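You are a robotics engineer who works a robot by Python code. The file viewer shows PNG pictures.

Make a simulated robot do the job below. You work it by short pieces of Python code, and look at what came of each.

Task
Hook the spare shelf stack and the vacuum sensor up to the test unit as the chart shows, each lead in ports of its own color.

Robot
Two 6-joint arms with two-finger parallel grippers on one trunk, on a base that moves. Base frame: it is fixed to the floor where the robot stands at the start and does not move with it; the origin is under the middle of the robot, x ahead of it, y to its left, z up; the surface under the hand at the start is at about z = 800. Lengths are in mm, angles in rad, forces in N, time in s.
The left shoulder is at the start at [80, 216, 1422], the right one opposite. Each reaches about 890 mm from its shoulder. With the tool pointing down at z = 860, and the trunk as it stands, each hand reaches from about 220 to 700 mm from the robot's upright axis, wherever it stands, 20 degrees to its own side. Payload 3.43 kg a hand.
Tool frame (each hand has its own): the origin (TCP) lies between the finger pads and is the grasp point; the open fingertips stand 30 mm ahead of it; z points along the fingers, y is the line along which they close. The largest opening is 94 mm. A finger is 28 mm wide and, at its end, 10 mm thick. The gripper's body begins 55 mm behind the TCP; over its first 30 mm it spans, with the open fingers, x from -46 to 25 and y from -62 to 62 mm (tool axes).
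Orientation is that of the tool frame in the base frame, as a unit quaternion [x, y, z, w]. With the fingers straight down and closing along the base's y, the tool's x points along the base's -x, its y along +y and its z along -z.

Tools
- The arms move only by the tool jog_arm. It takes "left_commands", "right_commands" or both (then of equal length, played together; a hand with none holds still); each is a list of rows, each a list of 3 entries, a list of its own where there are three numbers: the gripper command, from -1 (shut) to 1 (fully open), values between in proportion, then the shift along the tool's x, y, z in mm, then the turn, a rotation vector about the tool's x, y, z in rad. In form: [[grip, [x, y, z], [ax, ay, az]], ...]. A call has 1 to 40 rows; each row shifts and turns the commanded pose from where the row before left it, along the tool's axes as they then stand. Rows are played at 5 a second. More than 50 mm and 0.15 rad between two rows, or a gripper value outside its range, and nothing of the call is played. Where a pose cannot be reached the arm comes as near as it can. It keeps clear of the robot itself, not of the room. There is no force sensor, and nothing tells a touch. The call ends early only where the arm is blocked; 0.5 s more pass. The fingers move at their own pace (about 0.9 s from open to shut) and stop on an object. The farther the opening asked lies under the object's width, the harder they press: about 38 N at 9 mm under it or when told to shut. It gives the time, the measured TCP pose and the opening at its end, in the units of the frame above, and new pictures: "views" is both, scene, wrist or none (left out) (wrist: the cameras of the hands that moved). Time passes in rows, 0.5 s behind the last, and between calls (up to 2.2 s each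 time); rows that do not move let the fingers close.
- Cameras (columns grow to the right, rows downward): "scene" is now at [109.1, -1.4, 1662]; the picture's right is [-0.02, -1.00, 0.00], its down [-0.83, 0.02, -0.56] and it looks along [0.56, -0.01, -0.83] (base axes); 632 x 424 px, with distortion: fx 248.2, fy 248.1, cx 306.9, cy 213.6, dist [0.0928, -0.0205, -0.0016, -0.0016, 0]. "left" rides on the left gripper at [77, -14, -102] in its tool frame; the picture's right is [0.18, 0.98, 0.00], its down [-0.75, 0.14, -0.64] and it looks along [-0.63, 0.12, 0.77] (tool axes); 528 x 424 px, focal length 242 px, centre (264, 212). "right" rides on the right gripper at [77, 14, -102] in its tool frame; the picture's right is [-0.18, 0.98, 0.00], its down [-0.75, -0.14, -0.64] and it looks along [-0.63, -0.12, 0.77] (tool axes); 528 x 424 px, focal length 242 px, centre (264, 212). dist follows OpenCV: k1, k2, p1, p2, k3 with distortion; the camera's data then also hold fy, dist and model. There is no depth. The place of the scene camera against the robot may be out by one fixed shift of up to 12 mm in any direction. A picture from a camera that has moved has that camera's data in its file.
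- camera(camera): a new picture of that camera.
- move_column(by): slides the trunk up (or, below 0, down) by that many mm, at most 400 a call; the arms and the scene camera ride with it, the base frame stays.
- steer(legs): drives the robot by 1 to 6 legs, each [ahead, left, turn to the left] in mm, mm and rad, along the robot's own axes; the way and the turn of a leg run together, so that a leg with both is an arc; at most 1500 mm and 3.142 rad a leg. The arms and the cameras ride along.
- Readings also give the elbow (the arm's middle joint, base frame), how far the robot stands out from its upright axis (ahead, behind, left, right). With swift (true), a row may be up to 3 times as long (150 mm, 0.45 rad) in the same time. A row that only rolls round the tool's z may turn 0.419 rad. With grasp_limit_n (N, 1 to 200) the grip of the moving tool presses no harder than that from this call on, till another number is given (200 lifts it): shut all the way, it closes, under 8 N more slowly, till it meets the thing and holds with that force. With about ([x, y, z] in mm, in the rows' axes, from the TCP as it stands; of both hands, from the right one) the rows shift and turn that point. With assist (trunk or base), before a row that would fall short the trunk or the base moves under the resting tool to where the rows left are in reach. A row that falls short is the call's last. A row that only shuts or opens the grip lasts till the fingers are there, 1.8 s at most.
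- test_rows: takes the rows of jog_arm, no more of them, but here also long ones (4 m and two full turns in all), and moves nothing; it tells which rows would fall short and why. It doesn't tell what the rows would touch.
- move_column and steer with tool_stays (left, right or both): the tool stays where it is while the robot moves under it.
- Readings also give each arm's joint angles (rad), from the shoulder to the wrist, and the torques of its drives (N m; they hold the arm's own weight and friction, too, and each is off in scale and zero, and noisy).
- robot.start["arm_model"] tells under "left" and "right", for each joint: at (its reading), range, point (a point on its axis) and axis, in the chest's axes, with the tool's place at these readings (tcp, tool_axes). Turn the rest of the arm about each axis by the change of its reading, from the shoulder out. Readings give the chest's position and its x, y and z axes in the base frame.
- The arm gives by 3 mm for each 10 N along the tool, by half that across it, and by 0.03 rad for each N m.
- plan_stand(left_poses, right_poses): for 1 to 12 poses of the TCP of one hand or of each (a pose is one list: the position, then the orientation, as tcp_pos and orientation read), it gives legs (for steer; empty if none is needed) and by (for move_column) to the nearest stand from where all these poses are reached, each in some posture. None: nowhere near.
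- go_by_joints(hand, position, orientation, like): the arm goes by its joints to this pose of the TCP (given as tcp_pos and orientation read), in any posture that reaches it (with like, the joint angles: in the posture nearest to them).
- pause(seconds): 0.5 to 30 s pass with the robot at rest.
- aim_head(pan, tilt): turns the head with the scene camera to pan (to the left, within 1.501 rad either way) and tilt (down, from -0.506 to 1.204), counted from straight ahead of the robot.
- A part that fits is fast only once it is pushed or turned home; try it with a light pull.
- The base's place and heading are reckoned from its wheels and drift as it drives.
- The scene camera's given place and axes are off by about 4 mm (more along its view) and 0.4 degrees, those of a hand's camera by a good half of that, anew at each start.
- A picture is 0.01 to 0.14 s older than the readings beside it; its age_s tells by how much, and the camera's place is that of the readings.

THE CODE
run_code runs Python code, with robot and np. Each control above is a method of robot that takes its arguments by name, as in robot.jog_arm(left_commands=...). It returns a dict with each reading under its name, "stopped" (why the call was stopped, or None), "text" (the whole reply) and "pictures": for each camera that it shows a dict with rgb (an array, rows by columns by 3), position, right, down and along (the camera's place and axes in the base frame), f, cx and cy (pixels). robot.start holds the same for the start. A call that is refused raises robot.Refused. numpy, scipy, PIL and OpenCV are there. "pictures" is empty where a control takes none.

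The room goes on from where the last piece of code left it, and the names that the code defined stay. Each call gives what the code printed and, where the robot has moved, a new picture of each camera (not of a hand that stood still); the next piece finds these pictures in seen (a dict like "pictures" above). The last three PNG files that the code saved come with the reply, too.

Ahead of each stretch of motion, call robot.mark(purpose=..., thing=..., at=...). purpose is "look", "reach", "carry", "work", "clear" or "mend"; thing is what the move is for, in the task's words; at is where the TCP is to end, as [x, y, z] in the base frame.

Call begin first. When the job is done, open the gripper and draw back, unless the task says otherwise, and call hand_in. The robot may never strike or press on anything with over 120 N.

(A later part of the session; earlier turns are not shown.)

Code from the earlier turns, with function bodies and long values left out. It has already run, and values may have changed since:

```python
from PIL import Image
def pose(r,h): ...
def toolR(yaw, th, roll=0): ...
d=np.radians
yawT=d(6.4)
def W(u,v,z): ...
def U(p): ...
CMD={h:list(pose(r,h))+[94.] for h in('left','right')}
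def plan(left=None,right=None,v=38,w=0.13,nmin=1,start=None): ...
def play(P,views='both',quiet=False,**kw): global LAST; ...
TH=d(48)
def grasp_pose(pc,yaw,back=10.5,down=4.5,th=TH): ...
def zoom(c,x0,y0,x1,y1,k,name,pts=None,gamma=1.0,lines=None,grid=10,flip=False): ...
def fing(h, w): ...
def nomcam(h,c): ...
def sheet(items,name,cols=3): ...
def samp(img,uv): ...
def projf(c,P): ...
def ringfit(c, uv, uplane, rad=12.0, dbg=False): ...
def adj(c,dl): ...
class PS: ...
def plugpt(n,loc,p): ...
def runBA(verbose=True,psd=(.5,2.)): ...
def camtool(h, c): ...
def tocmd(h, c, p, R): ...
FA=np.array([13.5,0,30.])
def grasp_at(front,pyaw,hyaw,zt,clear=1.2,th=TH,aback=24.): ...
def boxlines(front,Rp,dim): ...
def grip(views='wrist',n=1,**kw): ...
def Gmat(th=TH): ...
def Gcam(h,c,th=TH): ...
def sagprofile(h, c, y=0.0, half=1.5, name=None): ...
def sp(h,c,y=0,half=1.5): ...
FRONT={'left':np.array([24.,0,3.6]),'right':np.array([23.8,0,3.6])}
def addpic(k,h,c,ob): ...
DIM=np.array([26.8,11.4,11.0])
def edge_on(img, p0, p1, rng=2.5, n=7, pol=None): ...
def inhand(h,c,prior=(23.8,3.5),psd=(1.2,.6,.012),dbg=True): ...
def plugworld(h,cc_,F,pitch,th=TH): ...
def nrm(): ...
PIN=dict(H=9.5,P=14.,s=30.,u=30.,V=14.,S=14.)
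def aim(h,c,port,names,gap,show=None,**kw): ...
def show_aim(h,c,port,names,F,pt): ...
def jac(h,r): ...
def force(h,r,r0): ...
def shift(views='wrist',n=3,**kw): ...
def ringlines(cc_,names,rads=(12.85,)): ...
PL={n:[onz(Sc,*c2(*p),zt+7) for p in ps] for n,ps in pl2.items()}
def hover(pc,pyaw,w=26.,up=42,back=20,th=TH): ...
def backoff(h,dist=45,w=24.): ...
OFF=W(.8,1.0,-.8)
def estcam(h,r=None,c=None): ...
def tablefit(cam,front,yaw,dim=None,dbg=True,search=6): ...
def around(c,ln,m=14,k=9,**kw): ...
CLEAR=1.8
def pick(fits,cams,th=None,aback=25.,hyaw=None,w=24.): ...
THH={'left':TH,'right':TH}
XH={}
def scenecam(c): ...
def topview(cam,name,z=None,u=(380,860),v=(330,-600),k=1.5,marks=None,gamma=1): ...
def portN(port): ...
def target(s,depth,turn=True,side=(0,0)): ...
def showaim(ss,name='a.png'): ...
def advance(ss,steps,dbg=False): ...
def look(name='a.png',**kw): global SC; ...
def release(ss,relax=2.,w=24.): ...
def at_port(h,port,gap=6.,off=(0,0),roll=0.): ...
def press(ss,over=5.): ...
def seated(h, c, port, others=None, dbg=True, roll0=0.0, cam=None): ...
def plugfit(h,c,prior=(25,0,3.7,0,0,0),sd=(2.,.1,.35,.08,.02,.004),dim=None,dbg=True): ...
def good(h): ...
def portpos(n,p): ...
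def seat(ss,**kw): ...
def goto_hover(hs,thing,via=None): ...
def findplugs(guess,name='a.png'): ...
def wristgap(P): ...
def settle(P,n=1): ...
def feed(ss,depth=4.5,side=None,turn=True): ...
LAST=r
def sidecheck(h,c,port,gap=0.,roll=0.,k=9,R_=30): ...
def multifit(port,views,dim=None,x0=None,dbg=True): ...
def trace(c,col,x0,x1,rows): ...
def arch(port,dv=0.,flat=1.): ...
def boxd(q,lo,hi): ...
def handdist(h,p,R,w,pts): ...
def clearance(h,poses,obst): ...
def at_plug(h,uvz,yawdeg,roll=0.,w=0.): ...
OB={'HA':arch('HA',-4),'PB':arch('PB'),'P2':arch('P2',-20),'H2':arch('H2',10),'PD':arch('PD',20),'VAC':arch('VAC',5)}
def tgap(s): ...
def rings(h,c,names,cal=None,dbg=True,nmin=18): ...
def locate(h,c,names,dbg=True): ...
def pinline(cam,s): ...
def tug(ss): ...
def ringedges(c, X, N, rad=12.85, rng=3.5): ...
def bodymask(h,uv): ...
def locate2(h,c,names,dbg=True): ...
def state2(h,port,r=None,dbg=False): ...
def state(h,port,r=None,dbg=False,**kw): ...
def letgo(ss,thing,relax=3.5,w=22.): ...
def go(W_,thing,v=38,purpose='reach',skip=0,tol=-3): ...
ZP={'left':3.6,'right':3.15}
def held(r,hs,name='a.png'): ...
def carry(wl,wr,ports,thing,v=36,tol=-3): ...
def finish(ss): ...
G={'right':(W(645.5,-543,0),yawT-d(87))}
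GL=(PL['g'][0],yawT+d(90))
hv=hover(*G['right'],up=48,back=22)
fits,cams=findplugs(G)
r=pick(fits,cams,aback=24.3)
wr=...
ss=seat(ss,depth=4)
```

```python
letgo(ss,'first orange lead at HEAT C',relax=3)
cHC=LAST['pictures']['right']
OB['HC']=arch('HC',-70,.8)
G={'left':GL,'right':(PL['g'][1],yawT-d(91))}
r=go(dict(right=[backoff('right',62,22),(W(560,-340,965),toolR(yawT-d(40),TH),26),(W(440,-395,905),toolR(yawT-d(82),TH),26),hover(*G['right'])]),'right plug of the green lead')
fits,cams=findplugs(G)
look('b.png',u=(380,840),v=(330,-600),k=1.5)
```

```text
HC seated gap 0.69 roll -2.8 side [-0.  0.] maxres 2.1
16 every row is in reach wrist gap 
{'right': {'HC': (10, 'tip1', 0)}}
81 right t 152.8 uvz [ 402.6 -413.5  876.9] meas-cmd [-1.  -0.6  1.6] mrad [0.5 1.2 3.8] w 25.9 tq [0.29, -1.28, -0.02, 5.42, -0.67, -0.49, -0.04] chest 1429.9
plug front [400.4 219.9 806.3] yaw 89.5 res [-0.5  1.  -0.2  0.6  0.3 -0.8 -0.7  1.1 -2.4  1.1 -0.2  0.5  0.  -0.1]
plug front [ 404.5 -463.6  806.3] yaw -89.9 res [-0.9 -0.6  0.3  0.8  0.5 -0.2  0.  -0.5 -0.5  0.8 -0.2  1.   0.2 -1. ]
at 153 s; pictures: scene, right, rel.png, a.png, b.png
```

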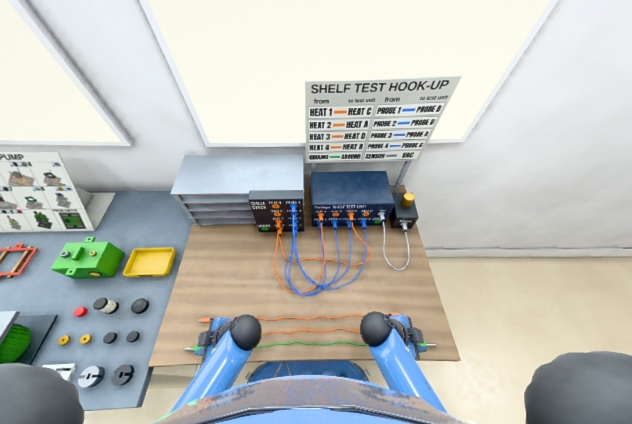

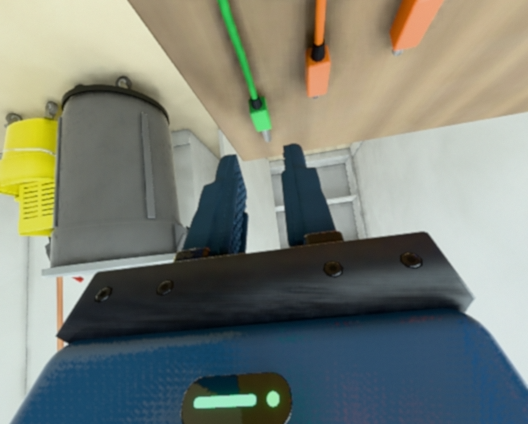

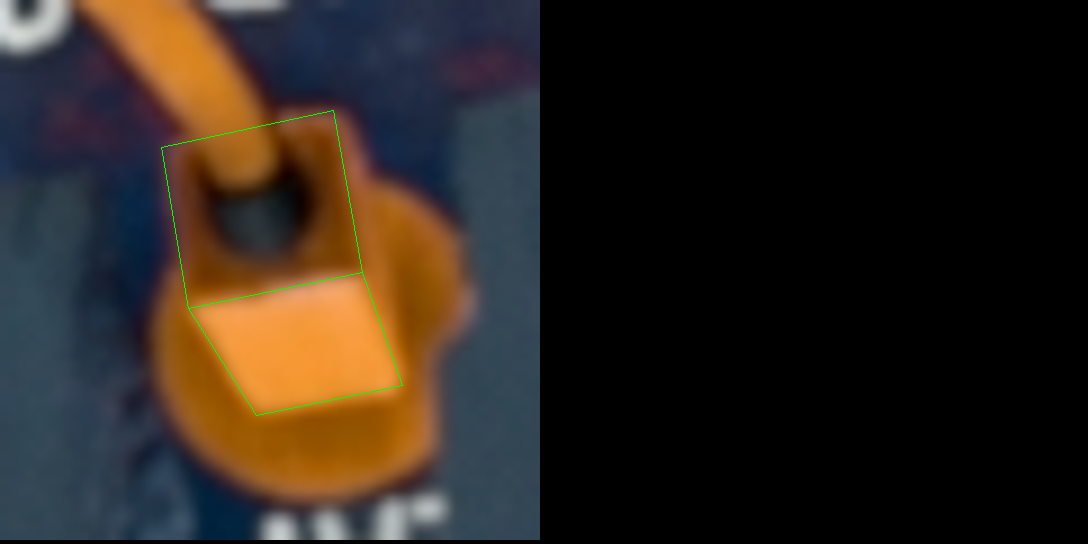

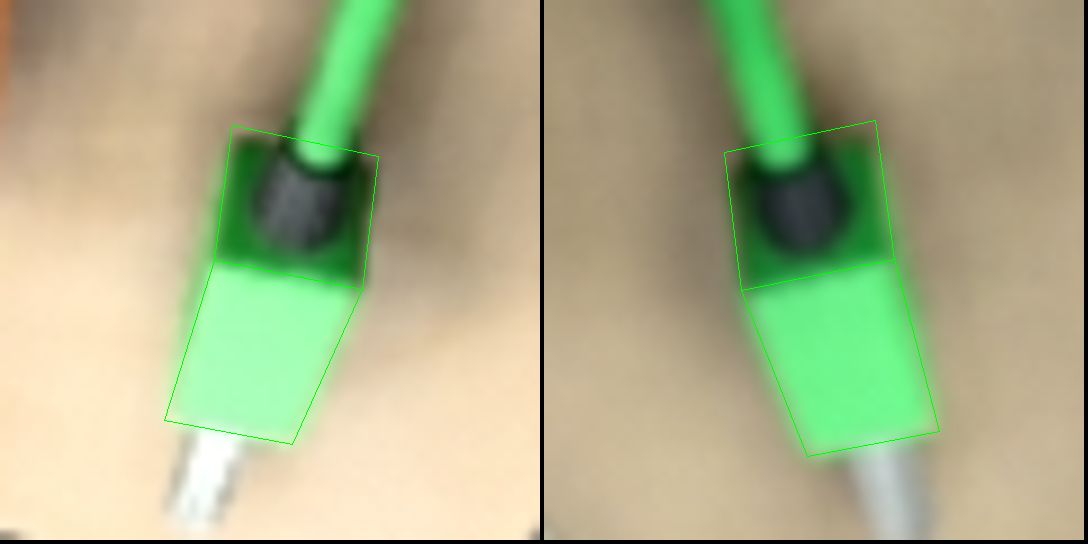

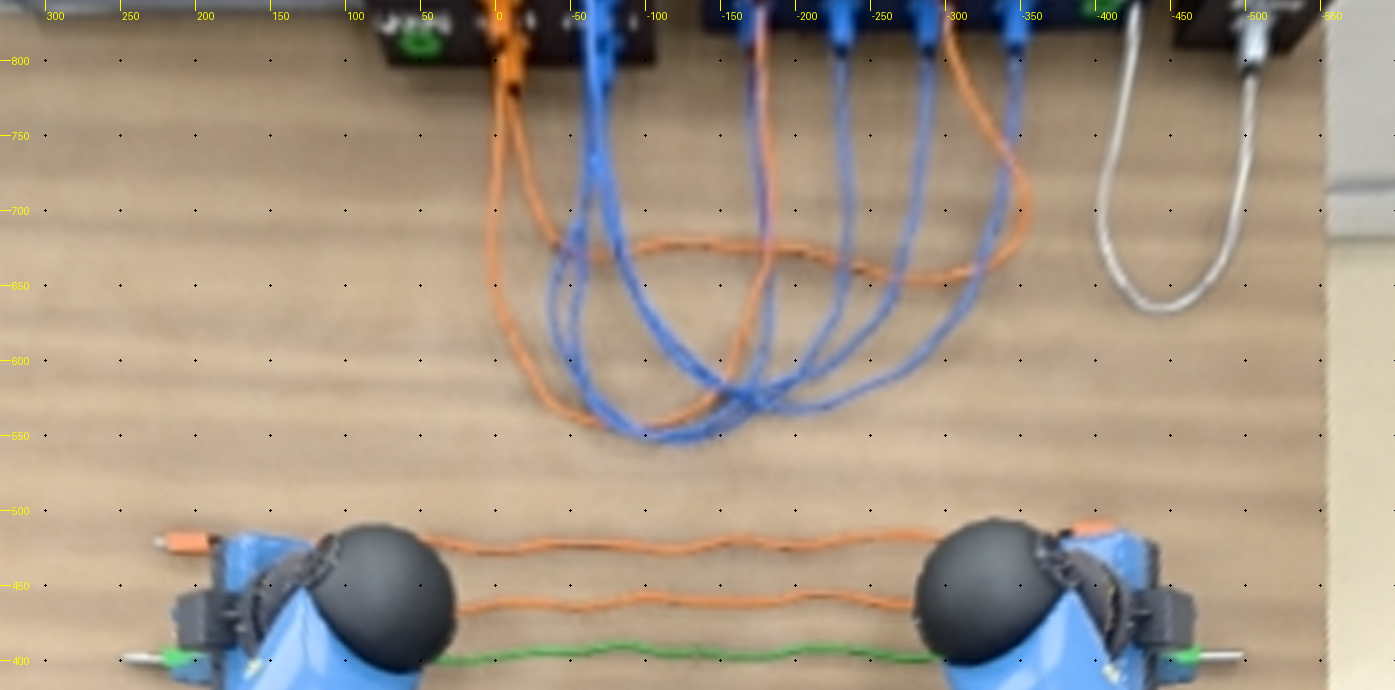

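```python
import inspect
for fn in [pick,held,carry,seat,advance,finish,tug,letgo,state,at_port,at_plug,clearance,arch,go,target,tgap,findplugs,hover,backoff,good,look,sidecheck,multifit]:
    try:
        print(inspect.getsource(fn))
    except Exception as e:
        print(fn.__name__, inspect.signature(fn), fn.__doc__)
print(OB.keys()); print(PIN); print(PL)
```

```text
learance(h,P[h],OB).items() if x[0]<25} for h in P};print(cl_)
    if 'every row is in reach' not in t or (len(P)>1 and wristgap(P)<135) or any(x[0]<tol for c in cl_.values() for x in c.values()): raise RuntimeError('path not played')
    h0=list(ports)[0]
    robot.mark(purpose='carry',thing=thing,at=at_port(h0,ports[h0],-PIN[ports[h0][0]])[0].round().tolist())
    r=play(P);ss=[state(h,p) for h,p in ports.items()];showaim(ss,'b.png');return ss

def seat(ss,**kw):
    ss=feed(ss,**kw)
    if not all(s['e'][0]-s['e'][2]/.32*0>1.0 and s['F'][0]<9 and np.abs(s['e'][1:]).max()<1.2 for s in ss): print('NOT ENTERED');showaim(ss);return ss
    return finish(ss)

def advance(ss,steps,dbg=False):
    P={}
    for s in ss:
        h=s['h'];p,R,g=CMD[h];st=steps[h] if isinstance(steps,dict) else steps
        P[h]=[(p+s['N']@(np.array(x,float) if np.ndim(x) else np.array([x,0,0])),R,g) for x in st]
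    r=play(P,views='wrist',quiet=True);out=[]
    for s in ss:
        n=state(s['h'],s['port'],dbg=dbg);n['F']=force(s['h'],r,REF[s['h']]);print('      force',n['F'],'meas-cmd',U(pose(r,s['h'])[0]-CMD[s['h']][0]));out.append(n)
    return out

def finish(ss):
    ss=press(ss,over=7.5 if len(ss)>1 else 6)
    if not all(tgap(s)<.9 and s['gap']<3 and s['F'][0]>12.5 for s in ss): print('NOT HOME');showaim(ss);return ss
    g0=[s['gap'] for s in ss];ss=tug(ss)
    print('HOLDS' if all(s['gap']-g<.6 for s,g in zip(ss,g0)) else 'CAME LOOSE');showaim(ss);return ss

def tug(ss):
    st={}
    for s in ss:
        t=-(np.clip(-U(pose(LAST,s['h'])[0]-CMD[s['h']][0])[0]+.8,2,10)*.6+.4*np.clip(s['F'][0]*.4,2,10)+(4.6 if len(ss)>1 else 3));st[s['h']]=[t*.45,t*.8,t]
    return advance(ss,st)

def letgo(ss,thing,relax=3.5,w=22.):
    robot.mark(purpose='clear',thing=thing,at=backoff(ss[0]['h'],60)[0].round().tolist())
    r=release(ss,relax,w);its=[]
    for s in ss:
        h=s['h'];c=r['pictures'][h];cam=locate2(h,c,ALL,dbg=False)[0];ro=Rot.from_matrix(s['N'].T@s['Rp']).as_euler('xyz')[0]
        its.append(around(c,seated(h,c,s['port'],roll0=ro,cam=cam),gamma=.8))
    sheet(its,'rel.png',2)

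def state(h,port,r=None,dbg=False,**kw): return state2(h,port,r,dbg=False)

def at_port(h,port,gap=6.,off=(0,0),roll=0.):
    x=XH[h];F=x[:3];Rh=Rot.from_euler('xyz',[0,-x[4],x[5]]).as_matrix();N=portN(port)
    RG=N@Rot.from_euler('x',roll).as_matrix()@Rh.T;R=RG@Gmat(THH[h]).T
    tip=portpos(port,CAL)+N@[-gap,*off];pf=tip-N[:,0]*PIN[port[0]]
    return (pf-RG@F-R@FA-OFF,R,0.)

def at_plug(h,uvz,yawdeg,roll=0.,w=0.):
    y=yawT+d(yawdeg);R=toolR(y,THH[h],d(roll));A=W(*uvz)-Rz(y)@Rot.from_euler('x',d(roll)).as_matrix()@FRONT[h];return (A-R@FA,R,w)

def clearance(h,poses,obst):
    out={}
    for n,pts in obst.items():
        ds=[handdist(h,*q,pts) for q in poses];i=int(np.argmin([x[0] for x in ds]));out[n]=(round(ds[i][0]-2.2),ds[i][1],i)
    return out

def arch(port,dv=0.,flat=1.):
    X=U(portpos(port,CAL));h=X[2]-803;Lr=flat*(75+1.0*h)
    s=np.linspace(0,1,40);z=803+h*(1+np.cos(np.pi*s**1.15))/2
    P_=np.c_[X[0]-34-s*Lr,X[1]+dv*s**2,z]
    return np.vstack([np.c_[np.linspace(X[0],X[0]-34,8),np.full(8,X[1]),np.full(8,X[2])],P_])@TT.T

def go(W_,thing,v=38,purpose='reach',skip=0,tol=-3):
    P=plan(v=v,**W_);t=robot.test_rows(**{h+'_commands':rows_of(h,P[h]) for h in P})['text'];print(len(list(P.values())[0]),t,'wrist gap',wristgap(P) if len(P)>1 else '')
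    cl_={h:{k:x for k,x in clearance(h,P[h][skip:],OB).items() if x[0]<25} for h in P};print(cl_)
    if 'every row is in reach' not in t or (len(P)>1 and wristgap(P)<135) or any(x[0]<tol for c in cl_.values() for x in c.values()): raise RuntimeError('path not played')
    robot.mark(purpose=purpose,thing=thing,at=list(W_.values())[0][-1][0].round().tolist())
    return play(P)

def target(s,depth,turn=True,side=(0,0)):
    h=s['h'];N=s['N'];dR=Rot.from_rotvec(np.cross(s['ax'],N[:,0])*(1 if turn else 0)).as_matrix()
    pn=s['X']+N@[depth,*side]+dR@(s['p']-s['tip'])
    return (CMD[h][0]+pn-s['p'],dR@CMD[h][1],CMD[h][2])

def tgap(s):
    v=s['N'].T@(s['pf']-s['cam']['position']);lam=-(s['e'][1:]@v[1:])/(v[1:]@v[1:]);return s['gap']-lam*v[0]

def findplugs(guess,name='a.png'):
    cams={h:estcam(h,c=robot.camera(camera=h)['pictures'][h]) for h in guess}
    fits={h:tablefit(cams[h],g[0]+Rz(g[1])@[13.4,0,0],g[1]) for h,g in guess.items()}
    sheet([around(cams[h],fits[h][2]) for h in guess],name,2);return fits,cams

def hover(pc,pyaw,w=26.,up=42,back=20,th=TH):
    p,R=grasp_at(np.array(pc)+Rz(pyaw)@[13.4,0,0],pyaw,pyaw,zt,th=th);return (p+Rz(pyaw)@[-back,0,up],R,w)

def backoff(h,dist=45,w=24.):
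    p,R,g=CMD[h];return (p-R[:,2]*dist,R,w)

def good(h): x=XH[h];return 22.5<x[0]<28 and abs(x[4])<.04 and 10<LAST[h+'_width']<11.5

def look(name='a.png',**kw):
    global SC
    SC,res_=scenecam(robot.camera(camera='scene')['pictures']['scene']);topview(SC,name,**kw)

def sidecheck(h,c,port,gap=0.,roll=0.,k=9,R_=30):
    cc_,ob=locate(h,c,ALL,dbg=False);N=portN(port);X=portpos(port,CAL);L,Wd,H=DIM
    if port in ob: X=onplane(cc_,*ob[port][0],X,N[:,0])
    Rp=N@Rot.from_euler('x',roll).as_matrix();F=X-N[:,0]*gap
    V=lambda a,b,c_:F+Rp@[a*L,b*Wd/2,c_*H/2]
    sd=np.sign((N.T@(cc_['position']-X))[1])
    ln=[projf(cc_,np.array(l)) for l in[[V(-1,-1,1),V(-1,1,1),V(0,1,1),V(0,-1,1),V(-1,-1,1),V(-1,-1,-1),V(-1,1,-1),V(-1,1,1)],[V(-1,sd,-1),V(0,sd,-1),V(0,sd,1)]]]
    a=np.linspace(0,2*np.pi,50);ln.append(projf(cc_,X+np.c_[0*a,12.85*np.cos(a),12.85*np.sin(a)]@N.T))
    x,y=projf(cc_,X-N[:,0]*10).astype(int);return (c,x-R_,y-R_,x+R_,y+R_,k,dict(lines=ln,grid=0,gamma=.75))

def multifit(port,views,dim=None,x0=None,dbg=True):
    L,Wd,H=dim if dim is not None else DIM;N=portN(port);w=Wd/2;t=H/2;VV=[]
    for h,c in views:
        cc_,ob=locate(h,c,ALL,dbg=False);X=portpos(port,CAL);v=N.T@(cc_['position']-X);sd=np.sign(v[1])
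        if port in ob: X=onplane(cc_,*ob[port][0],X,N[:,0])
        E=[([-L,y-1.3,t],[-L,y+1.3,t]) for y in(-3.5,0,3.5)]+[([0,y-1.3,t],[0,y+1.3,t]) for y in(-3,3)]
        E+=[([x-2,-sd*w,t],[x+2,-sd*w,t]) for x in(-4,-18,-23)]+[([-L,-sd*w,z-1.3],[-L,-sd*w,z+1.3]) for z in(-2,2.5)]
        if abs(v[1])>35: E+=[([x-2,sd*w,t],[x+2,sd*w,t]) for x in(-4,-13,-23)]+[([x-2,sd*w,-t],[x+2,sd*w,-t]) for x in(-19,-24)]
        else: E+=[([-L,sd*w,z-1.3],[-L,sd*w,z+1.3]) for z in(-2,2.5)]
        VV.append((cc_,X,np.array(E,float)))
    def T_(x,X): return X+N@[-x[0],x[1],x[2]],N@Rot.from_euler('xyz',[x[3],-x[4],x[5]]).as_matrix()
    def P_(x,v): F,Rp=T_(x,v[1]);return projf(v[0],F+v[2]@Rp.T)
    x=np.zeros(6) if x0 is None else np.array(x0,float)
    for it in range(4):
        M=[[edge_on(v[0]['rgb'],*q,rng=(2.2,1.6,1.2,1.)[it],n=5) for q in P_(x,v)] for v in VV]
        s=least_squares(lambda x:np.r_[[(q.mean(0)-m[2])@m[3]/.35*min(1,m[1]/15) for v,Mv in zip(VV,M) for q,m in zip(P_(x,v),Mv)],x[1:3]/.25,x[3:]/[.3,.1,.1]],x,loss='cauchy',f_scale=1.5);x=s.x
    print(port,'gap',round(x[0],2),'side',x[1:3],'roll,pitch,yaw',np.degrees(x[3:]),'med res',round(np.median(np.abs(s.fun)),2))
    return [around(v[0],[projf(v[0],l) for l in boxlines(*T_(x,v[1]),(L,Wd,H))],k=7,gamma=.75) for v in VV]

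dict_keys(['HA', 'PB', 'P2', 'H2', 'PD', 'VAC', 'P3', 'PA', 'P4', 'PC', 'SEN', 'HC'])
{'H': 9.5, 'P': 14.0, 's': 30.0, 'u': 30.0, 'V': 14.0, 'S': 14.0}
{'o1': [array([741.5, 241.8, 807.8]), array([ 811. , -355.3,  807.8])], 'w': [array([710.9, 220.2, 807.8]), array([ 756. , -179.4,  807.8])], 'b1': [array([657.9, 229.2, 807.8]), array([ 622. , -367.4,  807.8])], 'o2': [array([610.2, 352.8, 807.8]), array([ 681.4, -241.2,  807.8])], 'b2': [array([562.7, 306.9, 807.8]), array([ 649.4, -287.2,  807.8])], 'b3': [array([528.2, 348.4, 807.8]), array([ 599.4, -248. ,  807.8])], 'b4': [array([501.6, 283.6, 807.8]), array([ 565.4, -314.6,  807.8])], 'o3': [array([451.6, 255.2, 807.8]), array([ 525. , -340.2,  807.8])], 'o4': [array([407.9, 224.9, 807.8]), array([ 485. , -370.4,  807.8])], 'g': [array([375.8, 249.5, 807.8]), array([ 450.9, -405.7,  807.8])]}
at 153 s; pictures: none, as the robot has not moved
```

```python
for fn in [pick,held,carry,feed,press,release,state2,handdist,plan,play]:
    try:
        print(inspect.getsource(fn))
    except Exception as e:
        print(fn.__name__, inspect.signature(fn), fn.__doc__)
look('a.png',u=(330,860),v=(-600,400),k=1.2)
```

```text
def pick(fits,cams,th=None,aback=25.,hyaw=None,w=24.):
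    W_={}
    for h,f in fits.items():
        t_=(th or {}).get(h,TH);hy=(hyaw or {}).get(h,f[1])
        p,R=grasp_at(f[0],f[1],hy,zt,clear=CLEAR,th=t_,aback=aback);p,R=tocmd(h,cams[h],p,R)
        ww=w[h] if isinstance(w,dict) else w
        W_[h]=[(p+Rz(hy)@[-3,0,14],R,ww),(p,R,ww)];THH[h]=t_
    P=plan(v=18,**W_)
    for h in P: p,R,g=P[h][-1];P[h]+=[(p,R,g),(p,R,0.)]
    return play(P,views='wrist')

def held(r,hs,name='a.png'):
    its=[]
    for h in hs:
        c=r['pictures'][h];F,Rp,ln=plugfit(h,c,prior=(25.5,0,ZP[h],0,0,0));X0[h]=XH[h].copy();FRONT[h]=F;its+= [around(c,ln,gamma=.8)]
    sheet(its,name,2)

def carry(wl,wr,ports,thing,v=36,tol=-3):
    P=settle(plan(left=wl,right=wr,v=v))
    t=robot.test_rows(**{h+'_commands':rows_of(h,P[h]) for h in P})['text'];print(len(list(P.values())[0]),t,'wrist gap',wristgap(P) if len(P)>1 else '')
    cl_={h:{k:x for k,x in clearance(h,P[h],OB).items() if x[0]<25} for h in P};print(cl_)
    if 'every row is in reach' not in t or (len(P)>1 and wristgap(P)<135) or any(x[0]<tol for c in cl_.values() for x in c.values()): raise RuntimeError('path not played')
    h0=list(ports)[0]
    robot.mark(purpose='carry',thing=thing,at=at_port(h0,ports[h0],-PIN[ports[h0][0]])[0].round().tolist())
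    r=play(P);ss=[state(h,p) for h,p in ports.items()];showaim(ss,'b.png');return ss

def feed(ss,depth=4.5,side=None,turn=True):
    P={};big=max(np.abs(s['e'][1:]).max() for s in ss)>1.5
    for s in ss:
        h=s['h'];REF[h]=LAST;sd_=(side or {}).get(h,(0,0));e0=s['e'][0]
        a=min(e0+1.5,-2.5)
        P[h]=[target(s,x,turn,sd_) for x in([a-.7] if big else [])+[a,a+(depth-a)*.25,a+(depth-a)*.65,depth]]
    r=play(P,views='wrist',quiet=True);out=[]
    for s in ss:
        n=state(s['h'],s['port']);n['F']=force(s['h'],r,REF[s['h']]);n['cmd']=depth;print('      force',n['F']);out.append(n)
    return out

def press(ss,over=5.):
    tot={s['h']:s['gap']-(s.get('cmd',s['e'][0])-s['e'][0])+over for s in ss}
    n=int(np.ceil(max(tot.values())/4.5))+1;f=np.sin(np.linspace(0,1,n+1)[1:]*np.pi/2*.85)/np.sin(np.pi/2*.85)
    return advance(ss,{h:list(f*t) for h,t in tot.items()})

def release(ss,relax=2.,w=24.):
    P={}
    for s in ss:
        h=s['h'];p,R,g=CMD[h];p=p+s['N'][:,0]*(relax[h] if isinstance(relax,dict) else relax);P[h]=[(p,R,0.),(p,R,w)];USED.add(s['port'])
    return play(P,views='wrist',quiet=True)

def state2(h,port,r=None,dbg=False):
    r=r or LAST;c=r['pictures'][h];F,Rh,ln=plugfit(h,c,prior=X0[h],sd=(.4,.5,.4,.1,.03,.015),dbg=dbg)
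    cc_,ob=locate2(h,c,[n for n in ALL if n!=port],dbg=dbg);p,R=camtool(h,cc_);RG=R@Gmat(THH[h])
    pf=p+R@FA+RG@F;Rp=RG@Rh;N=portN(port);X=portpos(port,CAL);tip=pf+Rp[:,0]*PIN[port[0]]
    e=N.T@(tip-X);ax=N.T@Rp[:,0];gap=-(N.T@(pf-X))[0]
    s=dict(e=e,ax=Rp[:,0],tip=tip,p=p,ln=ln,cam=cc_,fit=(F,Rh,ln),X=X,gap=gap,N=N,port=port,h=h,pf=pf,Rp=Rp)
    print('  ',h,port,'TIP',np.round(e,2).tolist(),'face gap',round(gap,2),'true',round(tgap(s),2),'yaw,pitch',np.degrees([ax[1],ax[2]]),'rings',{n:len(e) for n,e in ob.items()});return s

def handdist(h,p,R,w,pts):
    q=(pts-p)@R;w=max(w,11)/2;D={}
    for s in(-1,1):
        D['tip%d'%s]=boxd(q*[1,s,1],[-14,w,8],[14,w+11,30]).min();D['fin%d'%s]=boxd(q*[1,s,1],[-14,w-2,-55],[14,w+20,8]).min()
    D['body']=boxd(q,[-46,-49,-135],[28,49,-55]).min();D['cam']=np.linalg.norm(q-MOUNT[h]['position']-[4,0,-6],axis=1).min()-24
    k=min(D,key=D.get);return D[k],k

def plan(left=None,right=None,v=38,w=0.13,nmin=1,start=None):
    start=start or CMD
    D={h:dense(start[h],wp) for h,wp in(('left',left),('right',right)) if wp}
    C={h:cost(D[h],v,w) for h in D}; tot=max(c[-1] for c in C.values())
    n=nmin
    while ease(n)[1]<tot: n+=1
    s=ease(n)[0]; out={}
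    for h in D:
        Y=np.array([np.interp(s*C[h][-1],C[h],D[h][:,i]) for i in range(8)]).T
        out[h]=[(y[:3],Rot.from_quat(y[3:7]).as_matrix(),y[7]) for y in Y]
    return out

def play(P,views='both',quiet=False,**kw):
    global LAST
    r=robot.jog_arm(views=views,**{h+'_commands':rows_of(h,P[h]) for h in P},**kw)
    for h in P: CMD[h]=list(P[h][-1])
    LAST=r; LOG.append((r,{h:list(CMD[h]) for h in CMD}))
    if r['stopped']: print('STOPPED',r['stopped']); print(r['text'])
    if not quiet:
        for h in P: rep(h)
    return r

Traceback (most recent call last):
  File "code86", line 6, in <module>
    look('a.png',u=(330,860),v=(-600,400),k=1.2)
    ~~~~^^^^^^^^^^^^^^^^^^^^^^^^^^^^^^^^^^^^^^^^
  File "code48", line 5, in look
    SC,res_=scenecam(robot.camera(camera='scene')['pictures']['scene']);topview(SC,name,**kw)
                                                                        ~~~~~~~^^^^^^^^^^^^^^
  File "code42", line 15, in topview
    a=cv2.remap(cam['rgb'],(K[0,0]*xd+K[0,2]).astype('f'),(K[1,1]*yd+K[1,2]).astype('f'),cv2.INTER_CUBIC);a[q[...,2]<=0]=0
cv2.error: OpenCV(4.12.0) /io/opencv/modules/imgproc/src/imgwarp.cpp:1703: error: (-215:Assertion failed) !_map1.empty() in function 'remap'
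at 153 s; pictures: none, as the robot has not moved
```

```python
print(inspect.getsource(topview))
look('a.png',u=(330,860),v=(-600,400),k=1)
for n,pts in OB.items():
    q=np.array([U(p) for p in pts]);print(n,q[[0,len(q)//4,len(q)//2,3*len(q)//4,-1]].round().tolist())
print(XH,THH,FRONT)
```

```text
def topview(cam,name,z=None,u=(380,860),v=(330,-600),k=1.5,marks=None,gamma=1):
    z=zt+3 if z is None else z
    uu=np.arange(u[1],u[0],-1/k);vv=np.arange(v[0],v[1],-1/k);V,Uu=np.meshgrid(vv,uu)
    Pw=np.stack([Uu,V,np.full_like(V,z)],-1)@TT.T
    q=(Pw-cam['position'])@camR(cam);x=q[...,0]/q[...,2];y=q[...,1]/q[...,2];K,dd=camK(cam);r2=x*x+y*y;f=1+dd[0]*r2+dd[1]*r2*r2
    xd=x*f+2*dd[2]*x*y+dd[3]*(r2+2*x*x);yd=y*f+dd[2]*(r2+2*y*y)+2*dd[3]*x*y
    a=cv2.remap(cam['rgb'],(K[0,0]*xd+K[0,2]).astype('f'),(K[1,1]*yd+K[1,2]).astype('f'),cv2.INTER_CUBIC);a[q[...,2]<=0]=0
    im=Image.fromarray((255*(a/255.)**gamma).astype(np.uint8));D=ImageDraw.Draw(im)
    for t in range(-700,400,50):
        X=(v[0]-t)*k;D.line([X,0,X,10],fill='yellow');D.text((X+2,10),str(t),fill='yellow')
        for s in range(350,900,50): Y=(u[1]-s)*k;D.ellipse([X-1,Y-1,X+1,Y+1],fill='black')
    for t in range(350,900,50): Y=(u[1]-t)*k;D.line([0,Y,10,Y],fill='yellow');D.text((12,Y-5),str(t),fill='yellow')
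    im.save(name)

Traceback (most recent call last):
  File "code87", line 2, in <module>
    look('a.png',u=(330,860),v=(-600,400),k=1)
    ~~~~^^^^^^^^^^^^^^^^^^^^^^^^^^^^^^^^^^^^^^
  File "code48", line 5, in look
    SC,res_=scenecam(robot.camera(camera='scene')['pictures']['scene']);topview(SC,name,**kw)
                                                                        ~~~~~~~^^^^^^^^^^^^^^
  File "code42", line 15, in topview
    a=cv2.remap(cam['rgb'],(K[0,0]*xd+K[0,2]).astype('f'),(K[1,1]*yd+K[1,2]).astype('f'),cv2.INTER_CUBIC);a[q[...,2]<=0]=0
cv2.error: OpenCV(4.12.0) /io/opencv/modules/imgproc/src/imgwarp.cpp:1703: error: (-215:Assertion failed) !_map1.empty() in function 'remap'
at 153 s; pictures: none, as the robot has not moved
```

```python
look('a.png',u=(330,860),v=(400,-600),k=1.3)
for n,pts in OB.items():
    q=np.array([U(p) for p in pts]);print(n,q[[0,len(q)//4,len(q)//2,3*len(q)//4,-1]].round().tolist())
print(XH,THH,FRONT)
Image.fromarray(robot.camera(camera='scene')['pictures']['scene']['rgb']).resize((1264,848),Image.LANCZOS).save('b.png')
```

```text
HA [[816.0, -170.0, 892.0], [765.0, -170.0, 890.0], [715.0, -170.0, 866.0], [665.0, -172.0, 823.0], [618.0, -174.0, 803.0]]
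PB [[816.0, -225.0, 838.0], [771.0, -225.0, 837.0], [737.0, -225.0, 828.0], [703.0, -225.0, 811.0], [673.0, -225.0, 803.0]]
P2 [[793.0, -73.0, 884.0], [743.0, -73.0, 883.0], [695.0, -76.0, 861.0], [647.0, -83.0, 821.0], [603.0, -93.0, 803.0]]
H2 [[792.0, -14.0, 884.0], [742.0, -13.0, 883.0], [695.0, -12.0, 861.0], [647.0, -8.0, 821.0], [603.0, -4.0, 803.0]]
PD [[817.0, -337.0, 838.0], [771.0, -337.0, 837.0], [738.0, -334.0, 828.0], [704.0, -327.0, 811.0], [673.0, -317.0, 803.0]]
VAC [[817.0, -393.0, 892.0], [766.0, -393.0, 890.0], [716.0, -392.0, 866.0], [665.0, -390.0, 823.0], [619.0, -388.0, 803.0]]
P3 [[793.0, -73.0, 932.0], [738.0, -73.0, 930.0], [675.0, -71.0, 895.0], [613.0, -65.0, 832.0], [555.0, -58.0, 803.0]]
PA [[816.0, -170.0, 838.0], [771.0, -170.0, 837.0], [737.0, -170.0, 828.0], [703.0, -172.0, 811.0], [672.0, -175.0, 803.0]]
P4 [[793.0, -73.0, 979.0], [733.0, -73.0, 977.0], [656.0, -76.0, 929.0], [578.0, -83.0, 843.0], [507.0, -93.0, 803.0]]
PC [[816.0, -281.0, 838.0], [771.0, -281.0, 837.0], [737.0, -278.0, 828.0], [704.0, -271.0, 811.0], [673.0, -261.0, 803.0]]
SEN [[803.0, -489.0, 840.0], [755.0, -489.0, 840.0], [714.0, -489.0, 829.0], [673.0, -489.0, 811.0], [635.0, -489.0, 803.0]]
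HC [[816.0, -281.0, 892.0], [769.0, -282.0, 890.0], [729.0, -293.0, 866.0], [689.0, -317.0, 823.0], [652.0, -351.0, 803.0]]
{'right': array([27. ,  0. ,  3.3, -0. , -0. , -0. ]), 'left': array([25.4, -0. ,  3.8, -0. , -0. ,  0. ])} {'left': np.float64(0.8377580409572782), 'right': np.float64(0.8377580409572782)} {'left': array([25.4, -0. ,  3.6]), 'right': array([27. ,  0. ,  3.3])}
at 153 s; pictures: a.png, b.png
```

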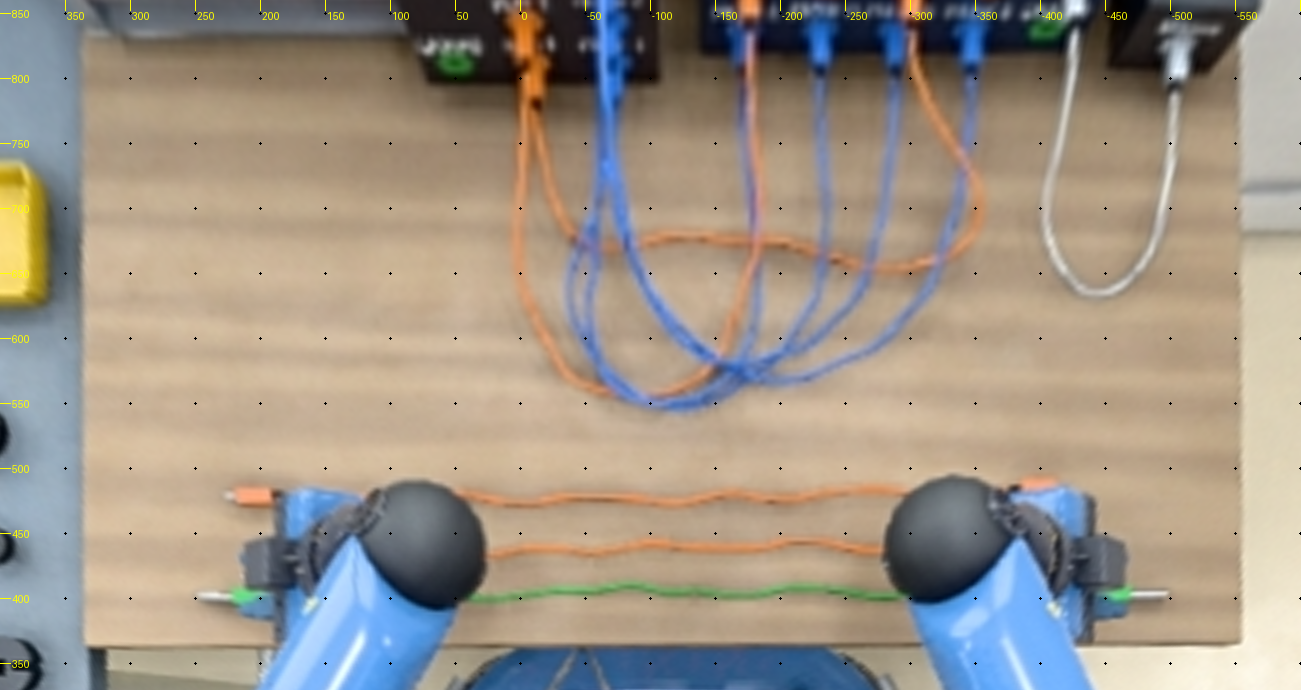

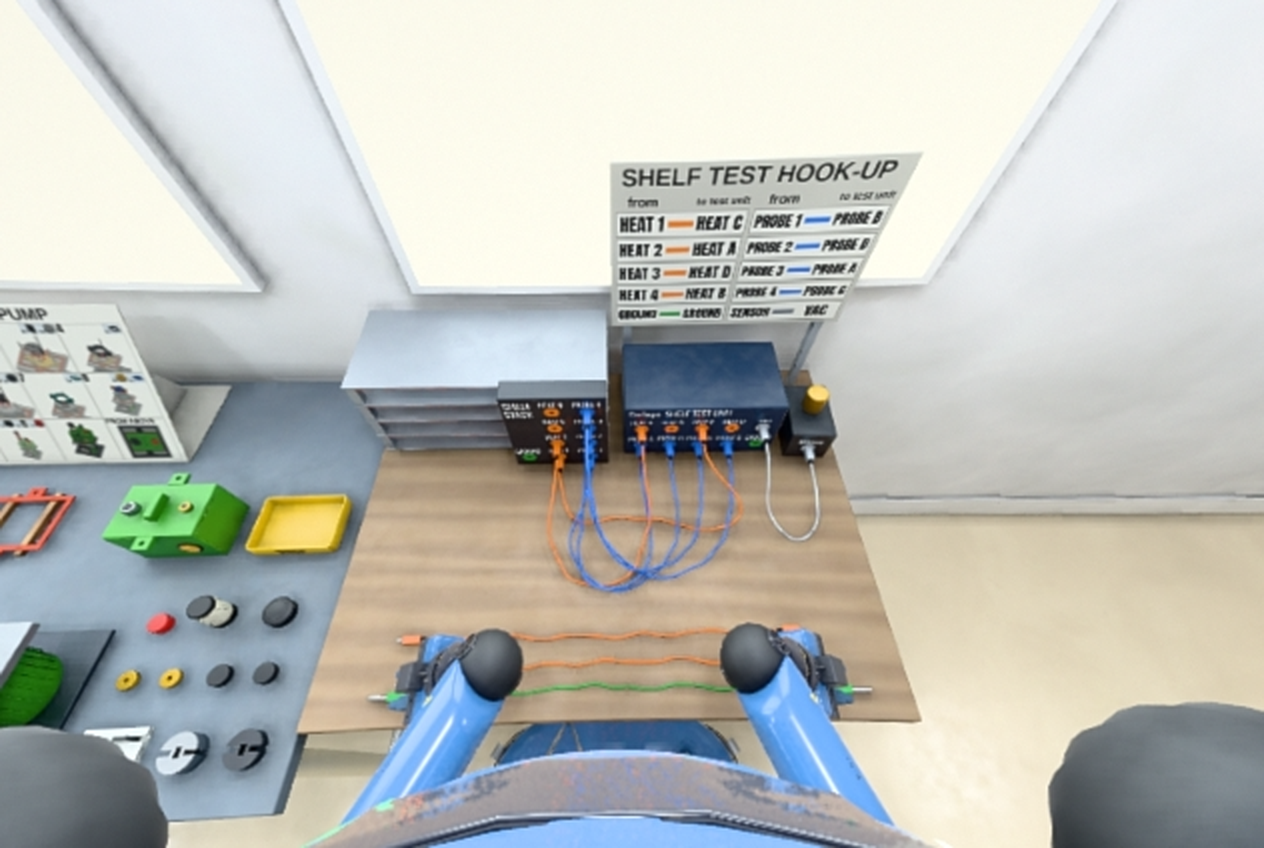

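```python
for ro in(-45,-40,-36,-30,-25,0,25,30,36,40,45):
    ps=[at_port('right','uG',g,(0,0),d(ro)) for g in(8,0,-10,-20,-30)]
    ps+= [(ps[-1][0],ps[-1][1],22.)]
    print(ro,{k:x for k,x in clearance('right',ps,OB).items() if x[0]<30})
ps=[at_port('left','sG',g,(0,0),0) for g in(8,0,-10,-20,-30)];ps+= [(ps[-1][0],ps[-1][1],22.)]
print({k:x for k,x in clearance('left',ps,OB).items() if x[0]<40})
print(DIM, CLEAR, ZP)
```

```text
-45 {'PD': (8, 'fin1', 5), 'VAC': (-3, 'fin-1', 0), 'HC': (-7, 'body', 4)}
-40 {'PD': (11, 'fin1', 5), 'VAC': (-6, 'fin-1', 0), 'HC': (2, 'body', 4)}
-36 {'PD': (13, 'fin1', 5), 'VAC': (-8, 'fin-1', 0), 'HC': (9, 'body', 4)}
-30 {'PD': (17, 'fin1', 5), 'VAC': (-10, 'fin-1', 0), 'HC': (20, 'body', 4)}
-25 {'PD': (19, 'fin1', 5), 'VAC': (-13, 'fin-1', 5), 'HC': (28, 'body', 4)}
0 {'PD': (27, 'fin1', 5), 'VAC': (-1, 'fin1', 0)}
25 {'VAC': (-11, 'fin1', 5)}
30 {'VAC': (-8, 'fin1', 0)}
36 {'VAC': (-5, 'fin1', 0), 'SEN': (27, 'body', 4)}
40 {'VAC': (-3, 'fin1', 0), 'SEN': (22, 'body', 4)}
45 {'VAC': (0, 'fin1', 0), 'SEN': (16, 'body', 4)}
{'H2': (18, 'body', 4)}
[26.8 11.4 11. ] 1.8 {'left': 3.6, 'right': 3.15}
at 153 s; pictures: none, as the robot has not moved
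```

```python
r=pick(fits,cams,aback=24.5); held(r,['left','right']); print(good('left'),good('right'))
sheet([(r['pictures'][h],150,40,400,330,2,dict(grid=0)) for h in('left','right')],'b.png',2)
```

```text
82 left t 155.1 uvz [401.2 182.9 837.6] meas-cmd [ 2.5 -2.2  3. ] mrad [ 9.8 -4.8  5.5] w 10.6 tq [0.1, -2.27, -0.05, 2.32, 0.94, 0.24, 0.0] chest 1428.6
82 right t 155.1 uvz [ 403.6 -429.6  836.2] meas-cmd [-0.6 -0.   2.3] mrad [-2.5  7.1  0.7] w 10.7 tq [0.09, -2.02, 0.12, 5.32, -0.73, -0.37, -0.07] chest 1428.6
left in hand [24.67, 0.02, 3.62] roll,pitch,yaw [-1.7 -0.3 -0. ] maxres 1.5 grad [13, 10, 19, 52, 2]
right in hand [25.48, 0.03, 3.04] roll,pitch,yaw [-1.  -1.  -0.1] maxres 1.4 grad [27, 33, 40, 28, 20]
True True
at 155 s; pictures: scene, right, left, a.png, b.png
```

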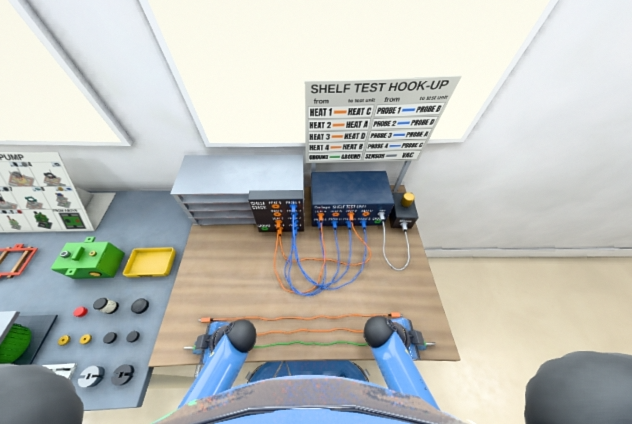

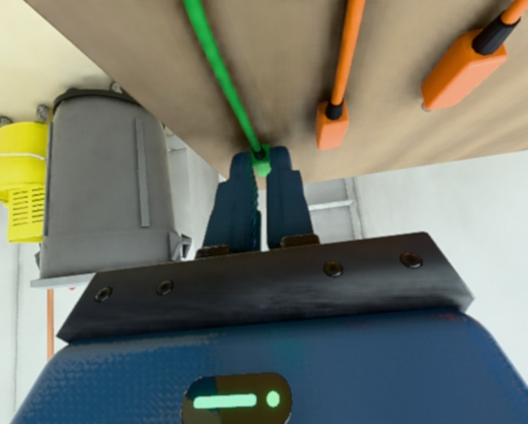

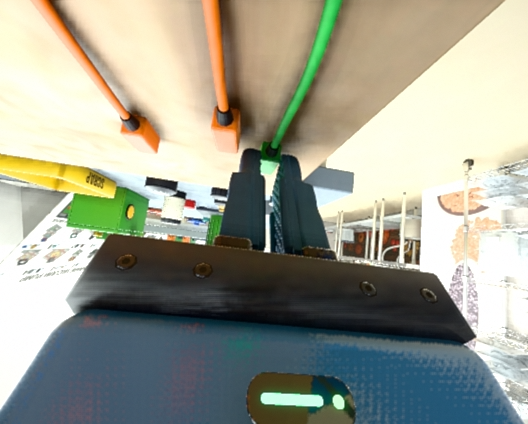

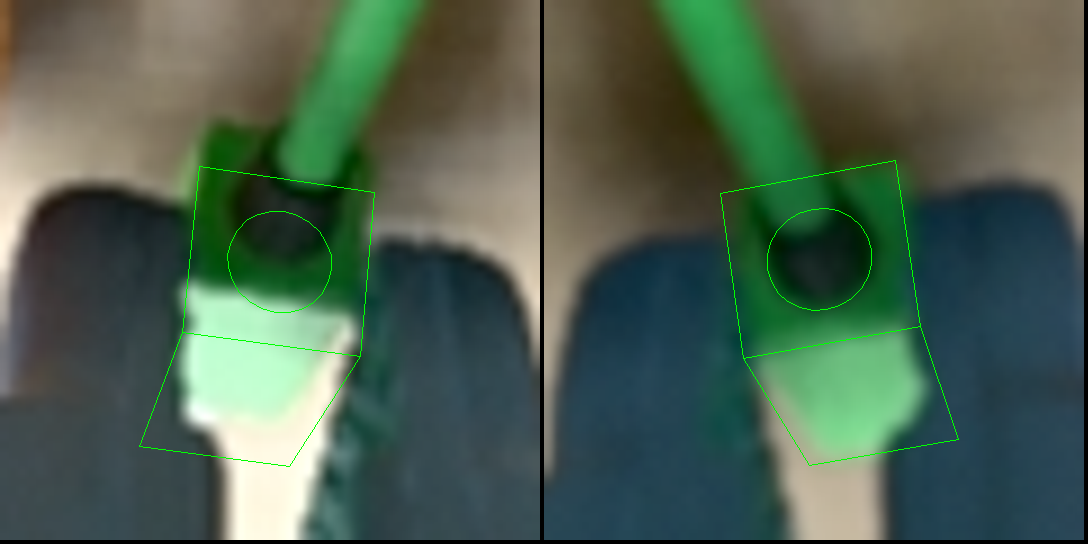

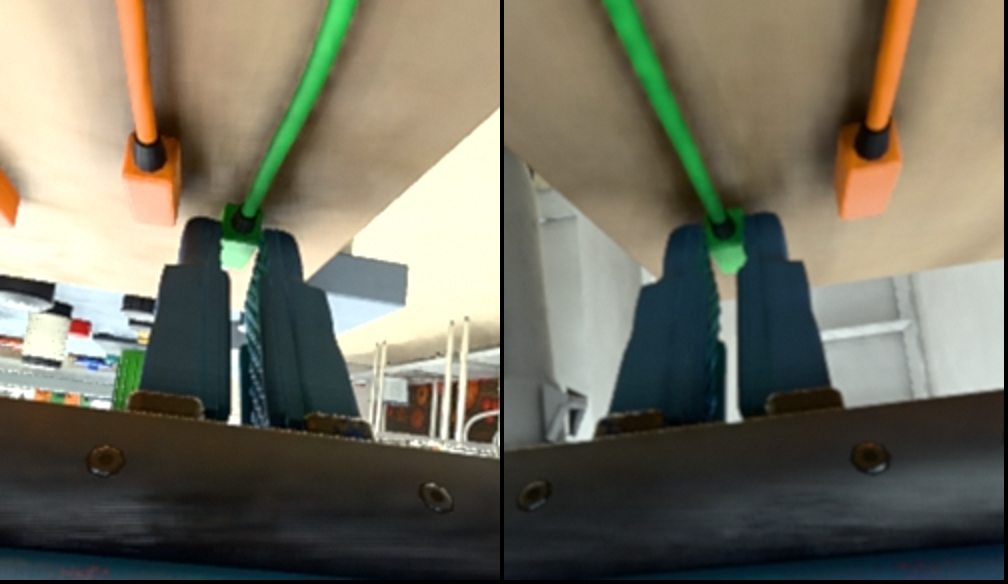

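```python
its=[]
for pr in [(24.7,0,2.2,0,0,0),(22.5,0,3.2,0,0,0)]:
    c=r['pictures']['left'];F,Rp,ln=plugfit('left',c,prior=pr,sd=(2.,.1,.8,.08,.03,.004));its.append(around(c,ln,gamma=.8))
c=r['pictures']['right'];F,Rp,ln=plugfit('right',c,prior=(25.5,0,3.1,0,0,0),sd=(2.,.1,.8,.08,.03,.004));its.append(around(c,ln,gamma=.8))
sheet(its,'a.png',3)
print(FA,OFF)
for h in('left','right'):
    print(h,U(pose(r,h)[0]),U(CMD[h][0]),U(fits[h][0]))
```

```text
left in hand [24.86, -0.01, 2.49] roll,pitch,yaw [1.  3.3 0. ] maxres 1.9 grad [120, 109, 89, 39, 6]
left in hand [23.19, -0.03, 3.65] roll,pitch,yaw [0.5 4.4 0.1] maxres 1.7 grad [120, 107, 89, 38, 5]
right in hand [25.84, 0.03, 2.89] roll,pitch,yaw [-1.  -1.  -0.1] maxres 1.5 grad [27, 34, 39, 28, 20]
[13.5  0.  30. ] [ 0.7  1.1 -0.8]
left [401.2 182.9 837.6] [398.7 185.2 834.6] [400.4 219.9 806.3]
right [ 403.6 -429.6  836.2] [ 404.3 -429.6  833.9] [ 404.5 -463.6  806.3]
at 155 s; pictures: a.png
```

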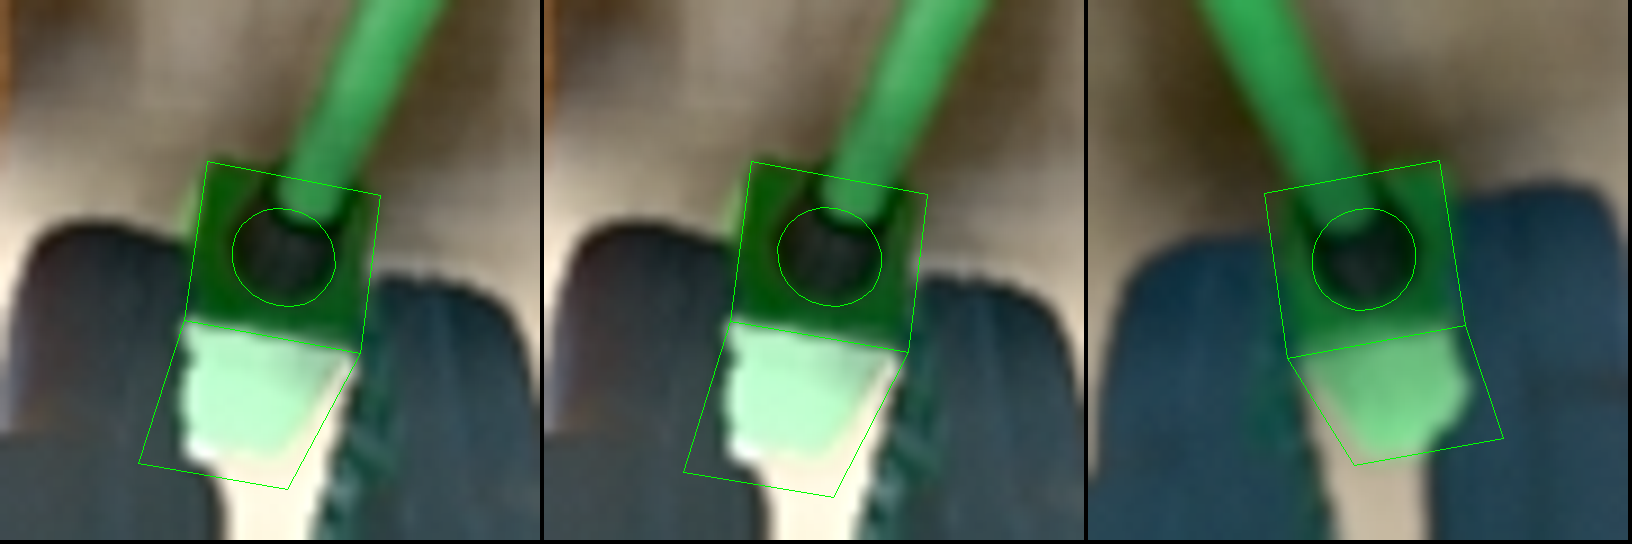

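```python
its=[]
for h,pr in [('left',(24.7,0,2.0,0,-.02,0)),('left',(24.7,0,1.0,0,-.05,0)),('right',(25.5,0,3.0,0,0,0))]:
    c=dict(r['pictures'][h]);im=c['rgb'].astype(float);gr=np.clip((im[...,1]-im[...,0])*2.5+60,0,255)
    c2=dict(c);c2['rgb']=np.dstack([gr,gr,np.clip(im[...,1]*.6,0,255)]).astype(np.uint8)
    F,Rp,ln=plugfit(h,c2,prior=pr,sd=(1.,.1,.8,.08,.05,.004));its.append(around(c2,ln,gamma=1))
sheet(its,'a.png',3)
for h in('left','right'):
    c=cams[h];print(h,U(c['position']))
sheet([around(cams[h],fits[h][2],k=9) for h in fits],'b.png',2)
```

```text
left in hand [24.69, -0.06, 0.08] roll,pitch,yaw [ 1.  -1.6  0.1] maxres 0.9 grad [45, 39, 30, 81, 81]
left in hand [24.76, -0.06, 0.01] roll,pitch,yaw [ 0.7 -1.7  0.1] maxres 0.8 grad [45, 39, 30, 81, 81]
right in hand [25.98, 0.08, 2.65] roll,pitch,yaw [-2.4 -1.3 -0.1] maxres 1.1 grad [11, 13, 15, 99, 104]
left [418.3  42.4 899.2]
right [ 420.1 -290.7  899.9]
at 155 s; pictures: a.png, b.png
```

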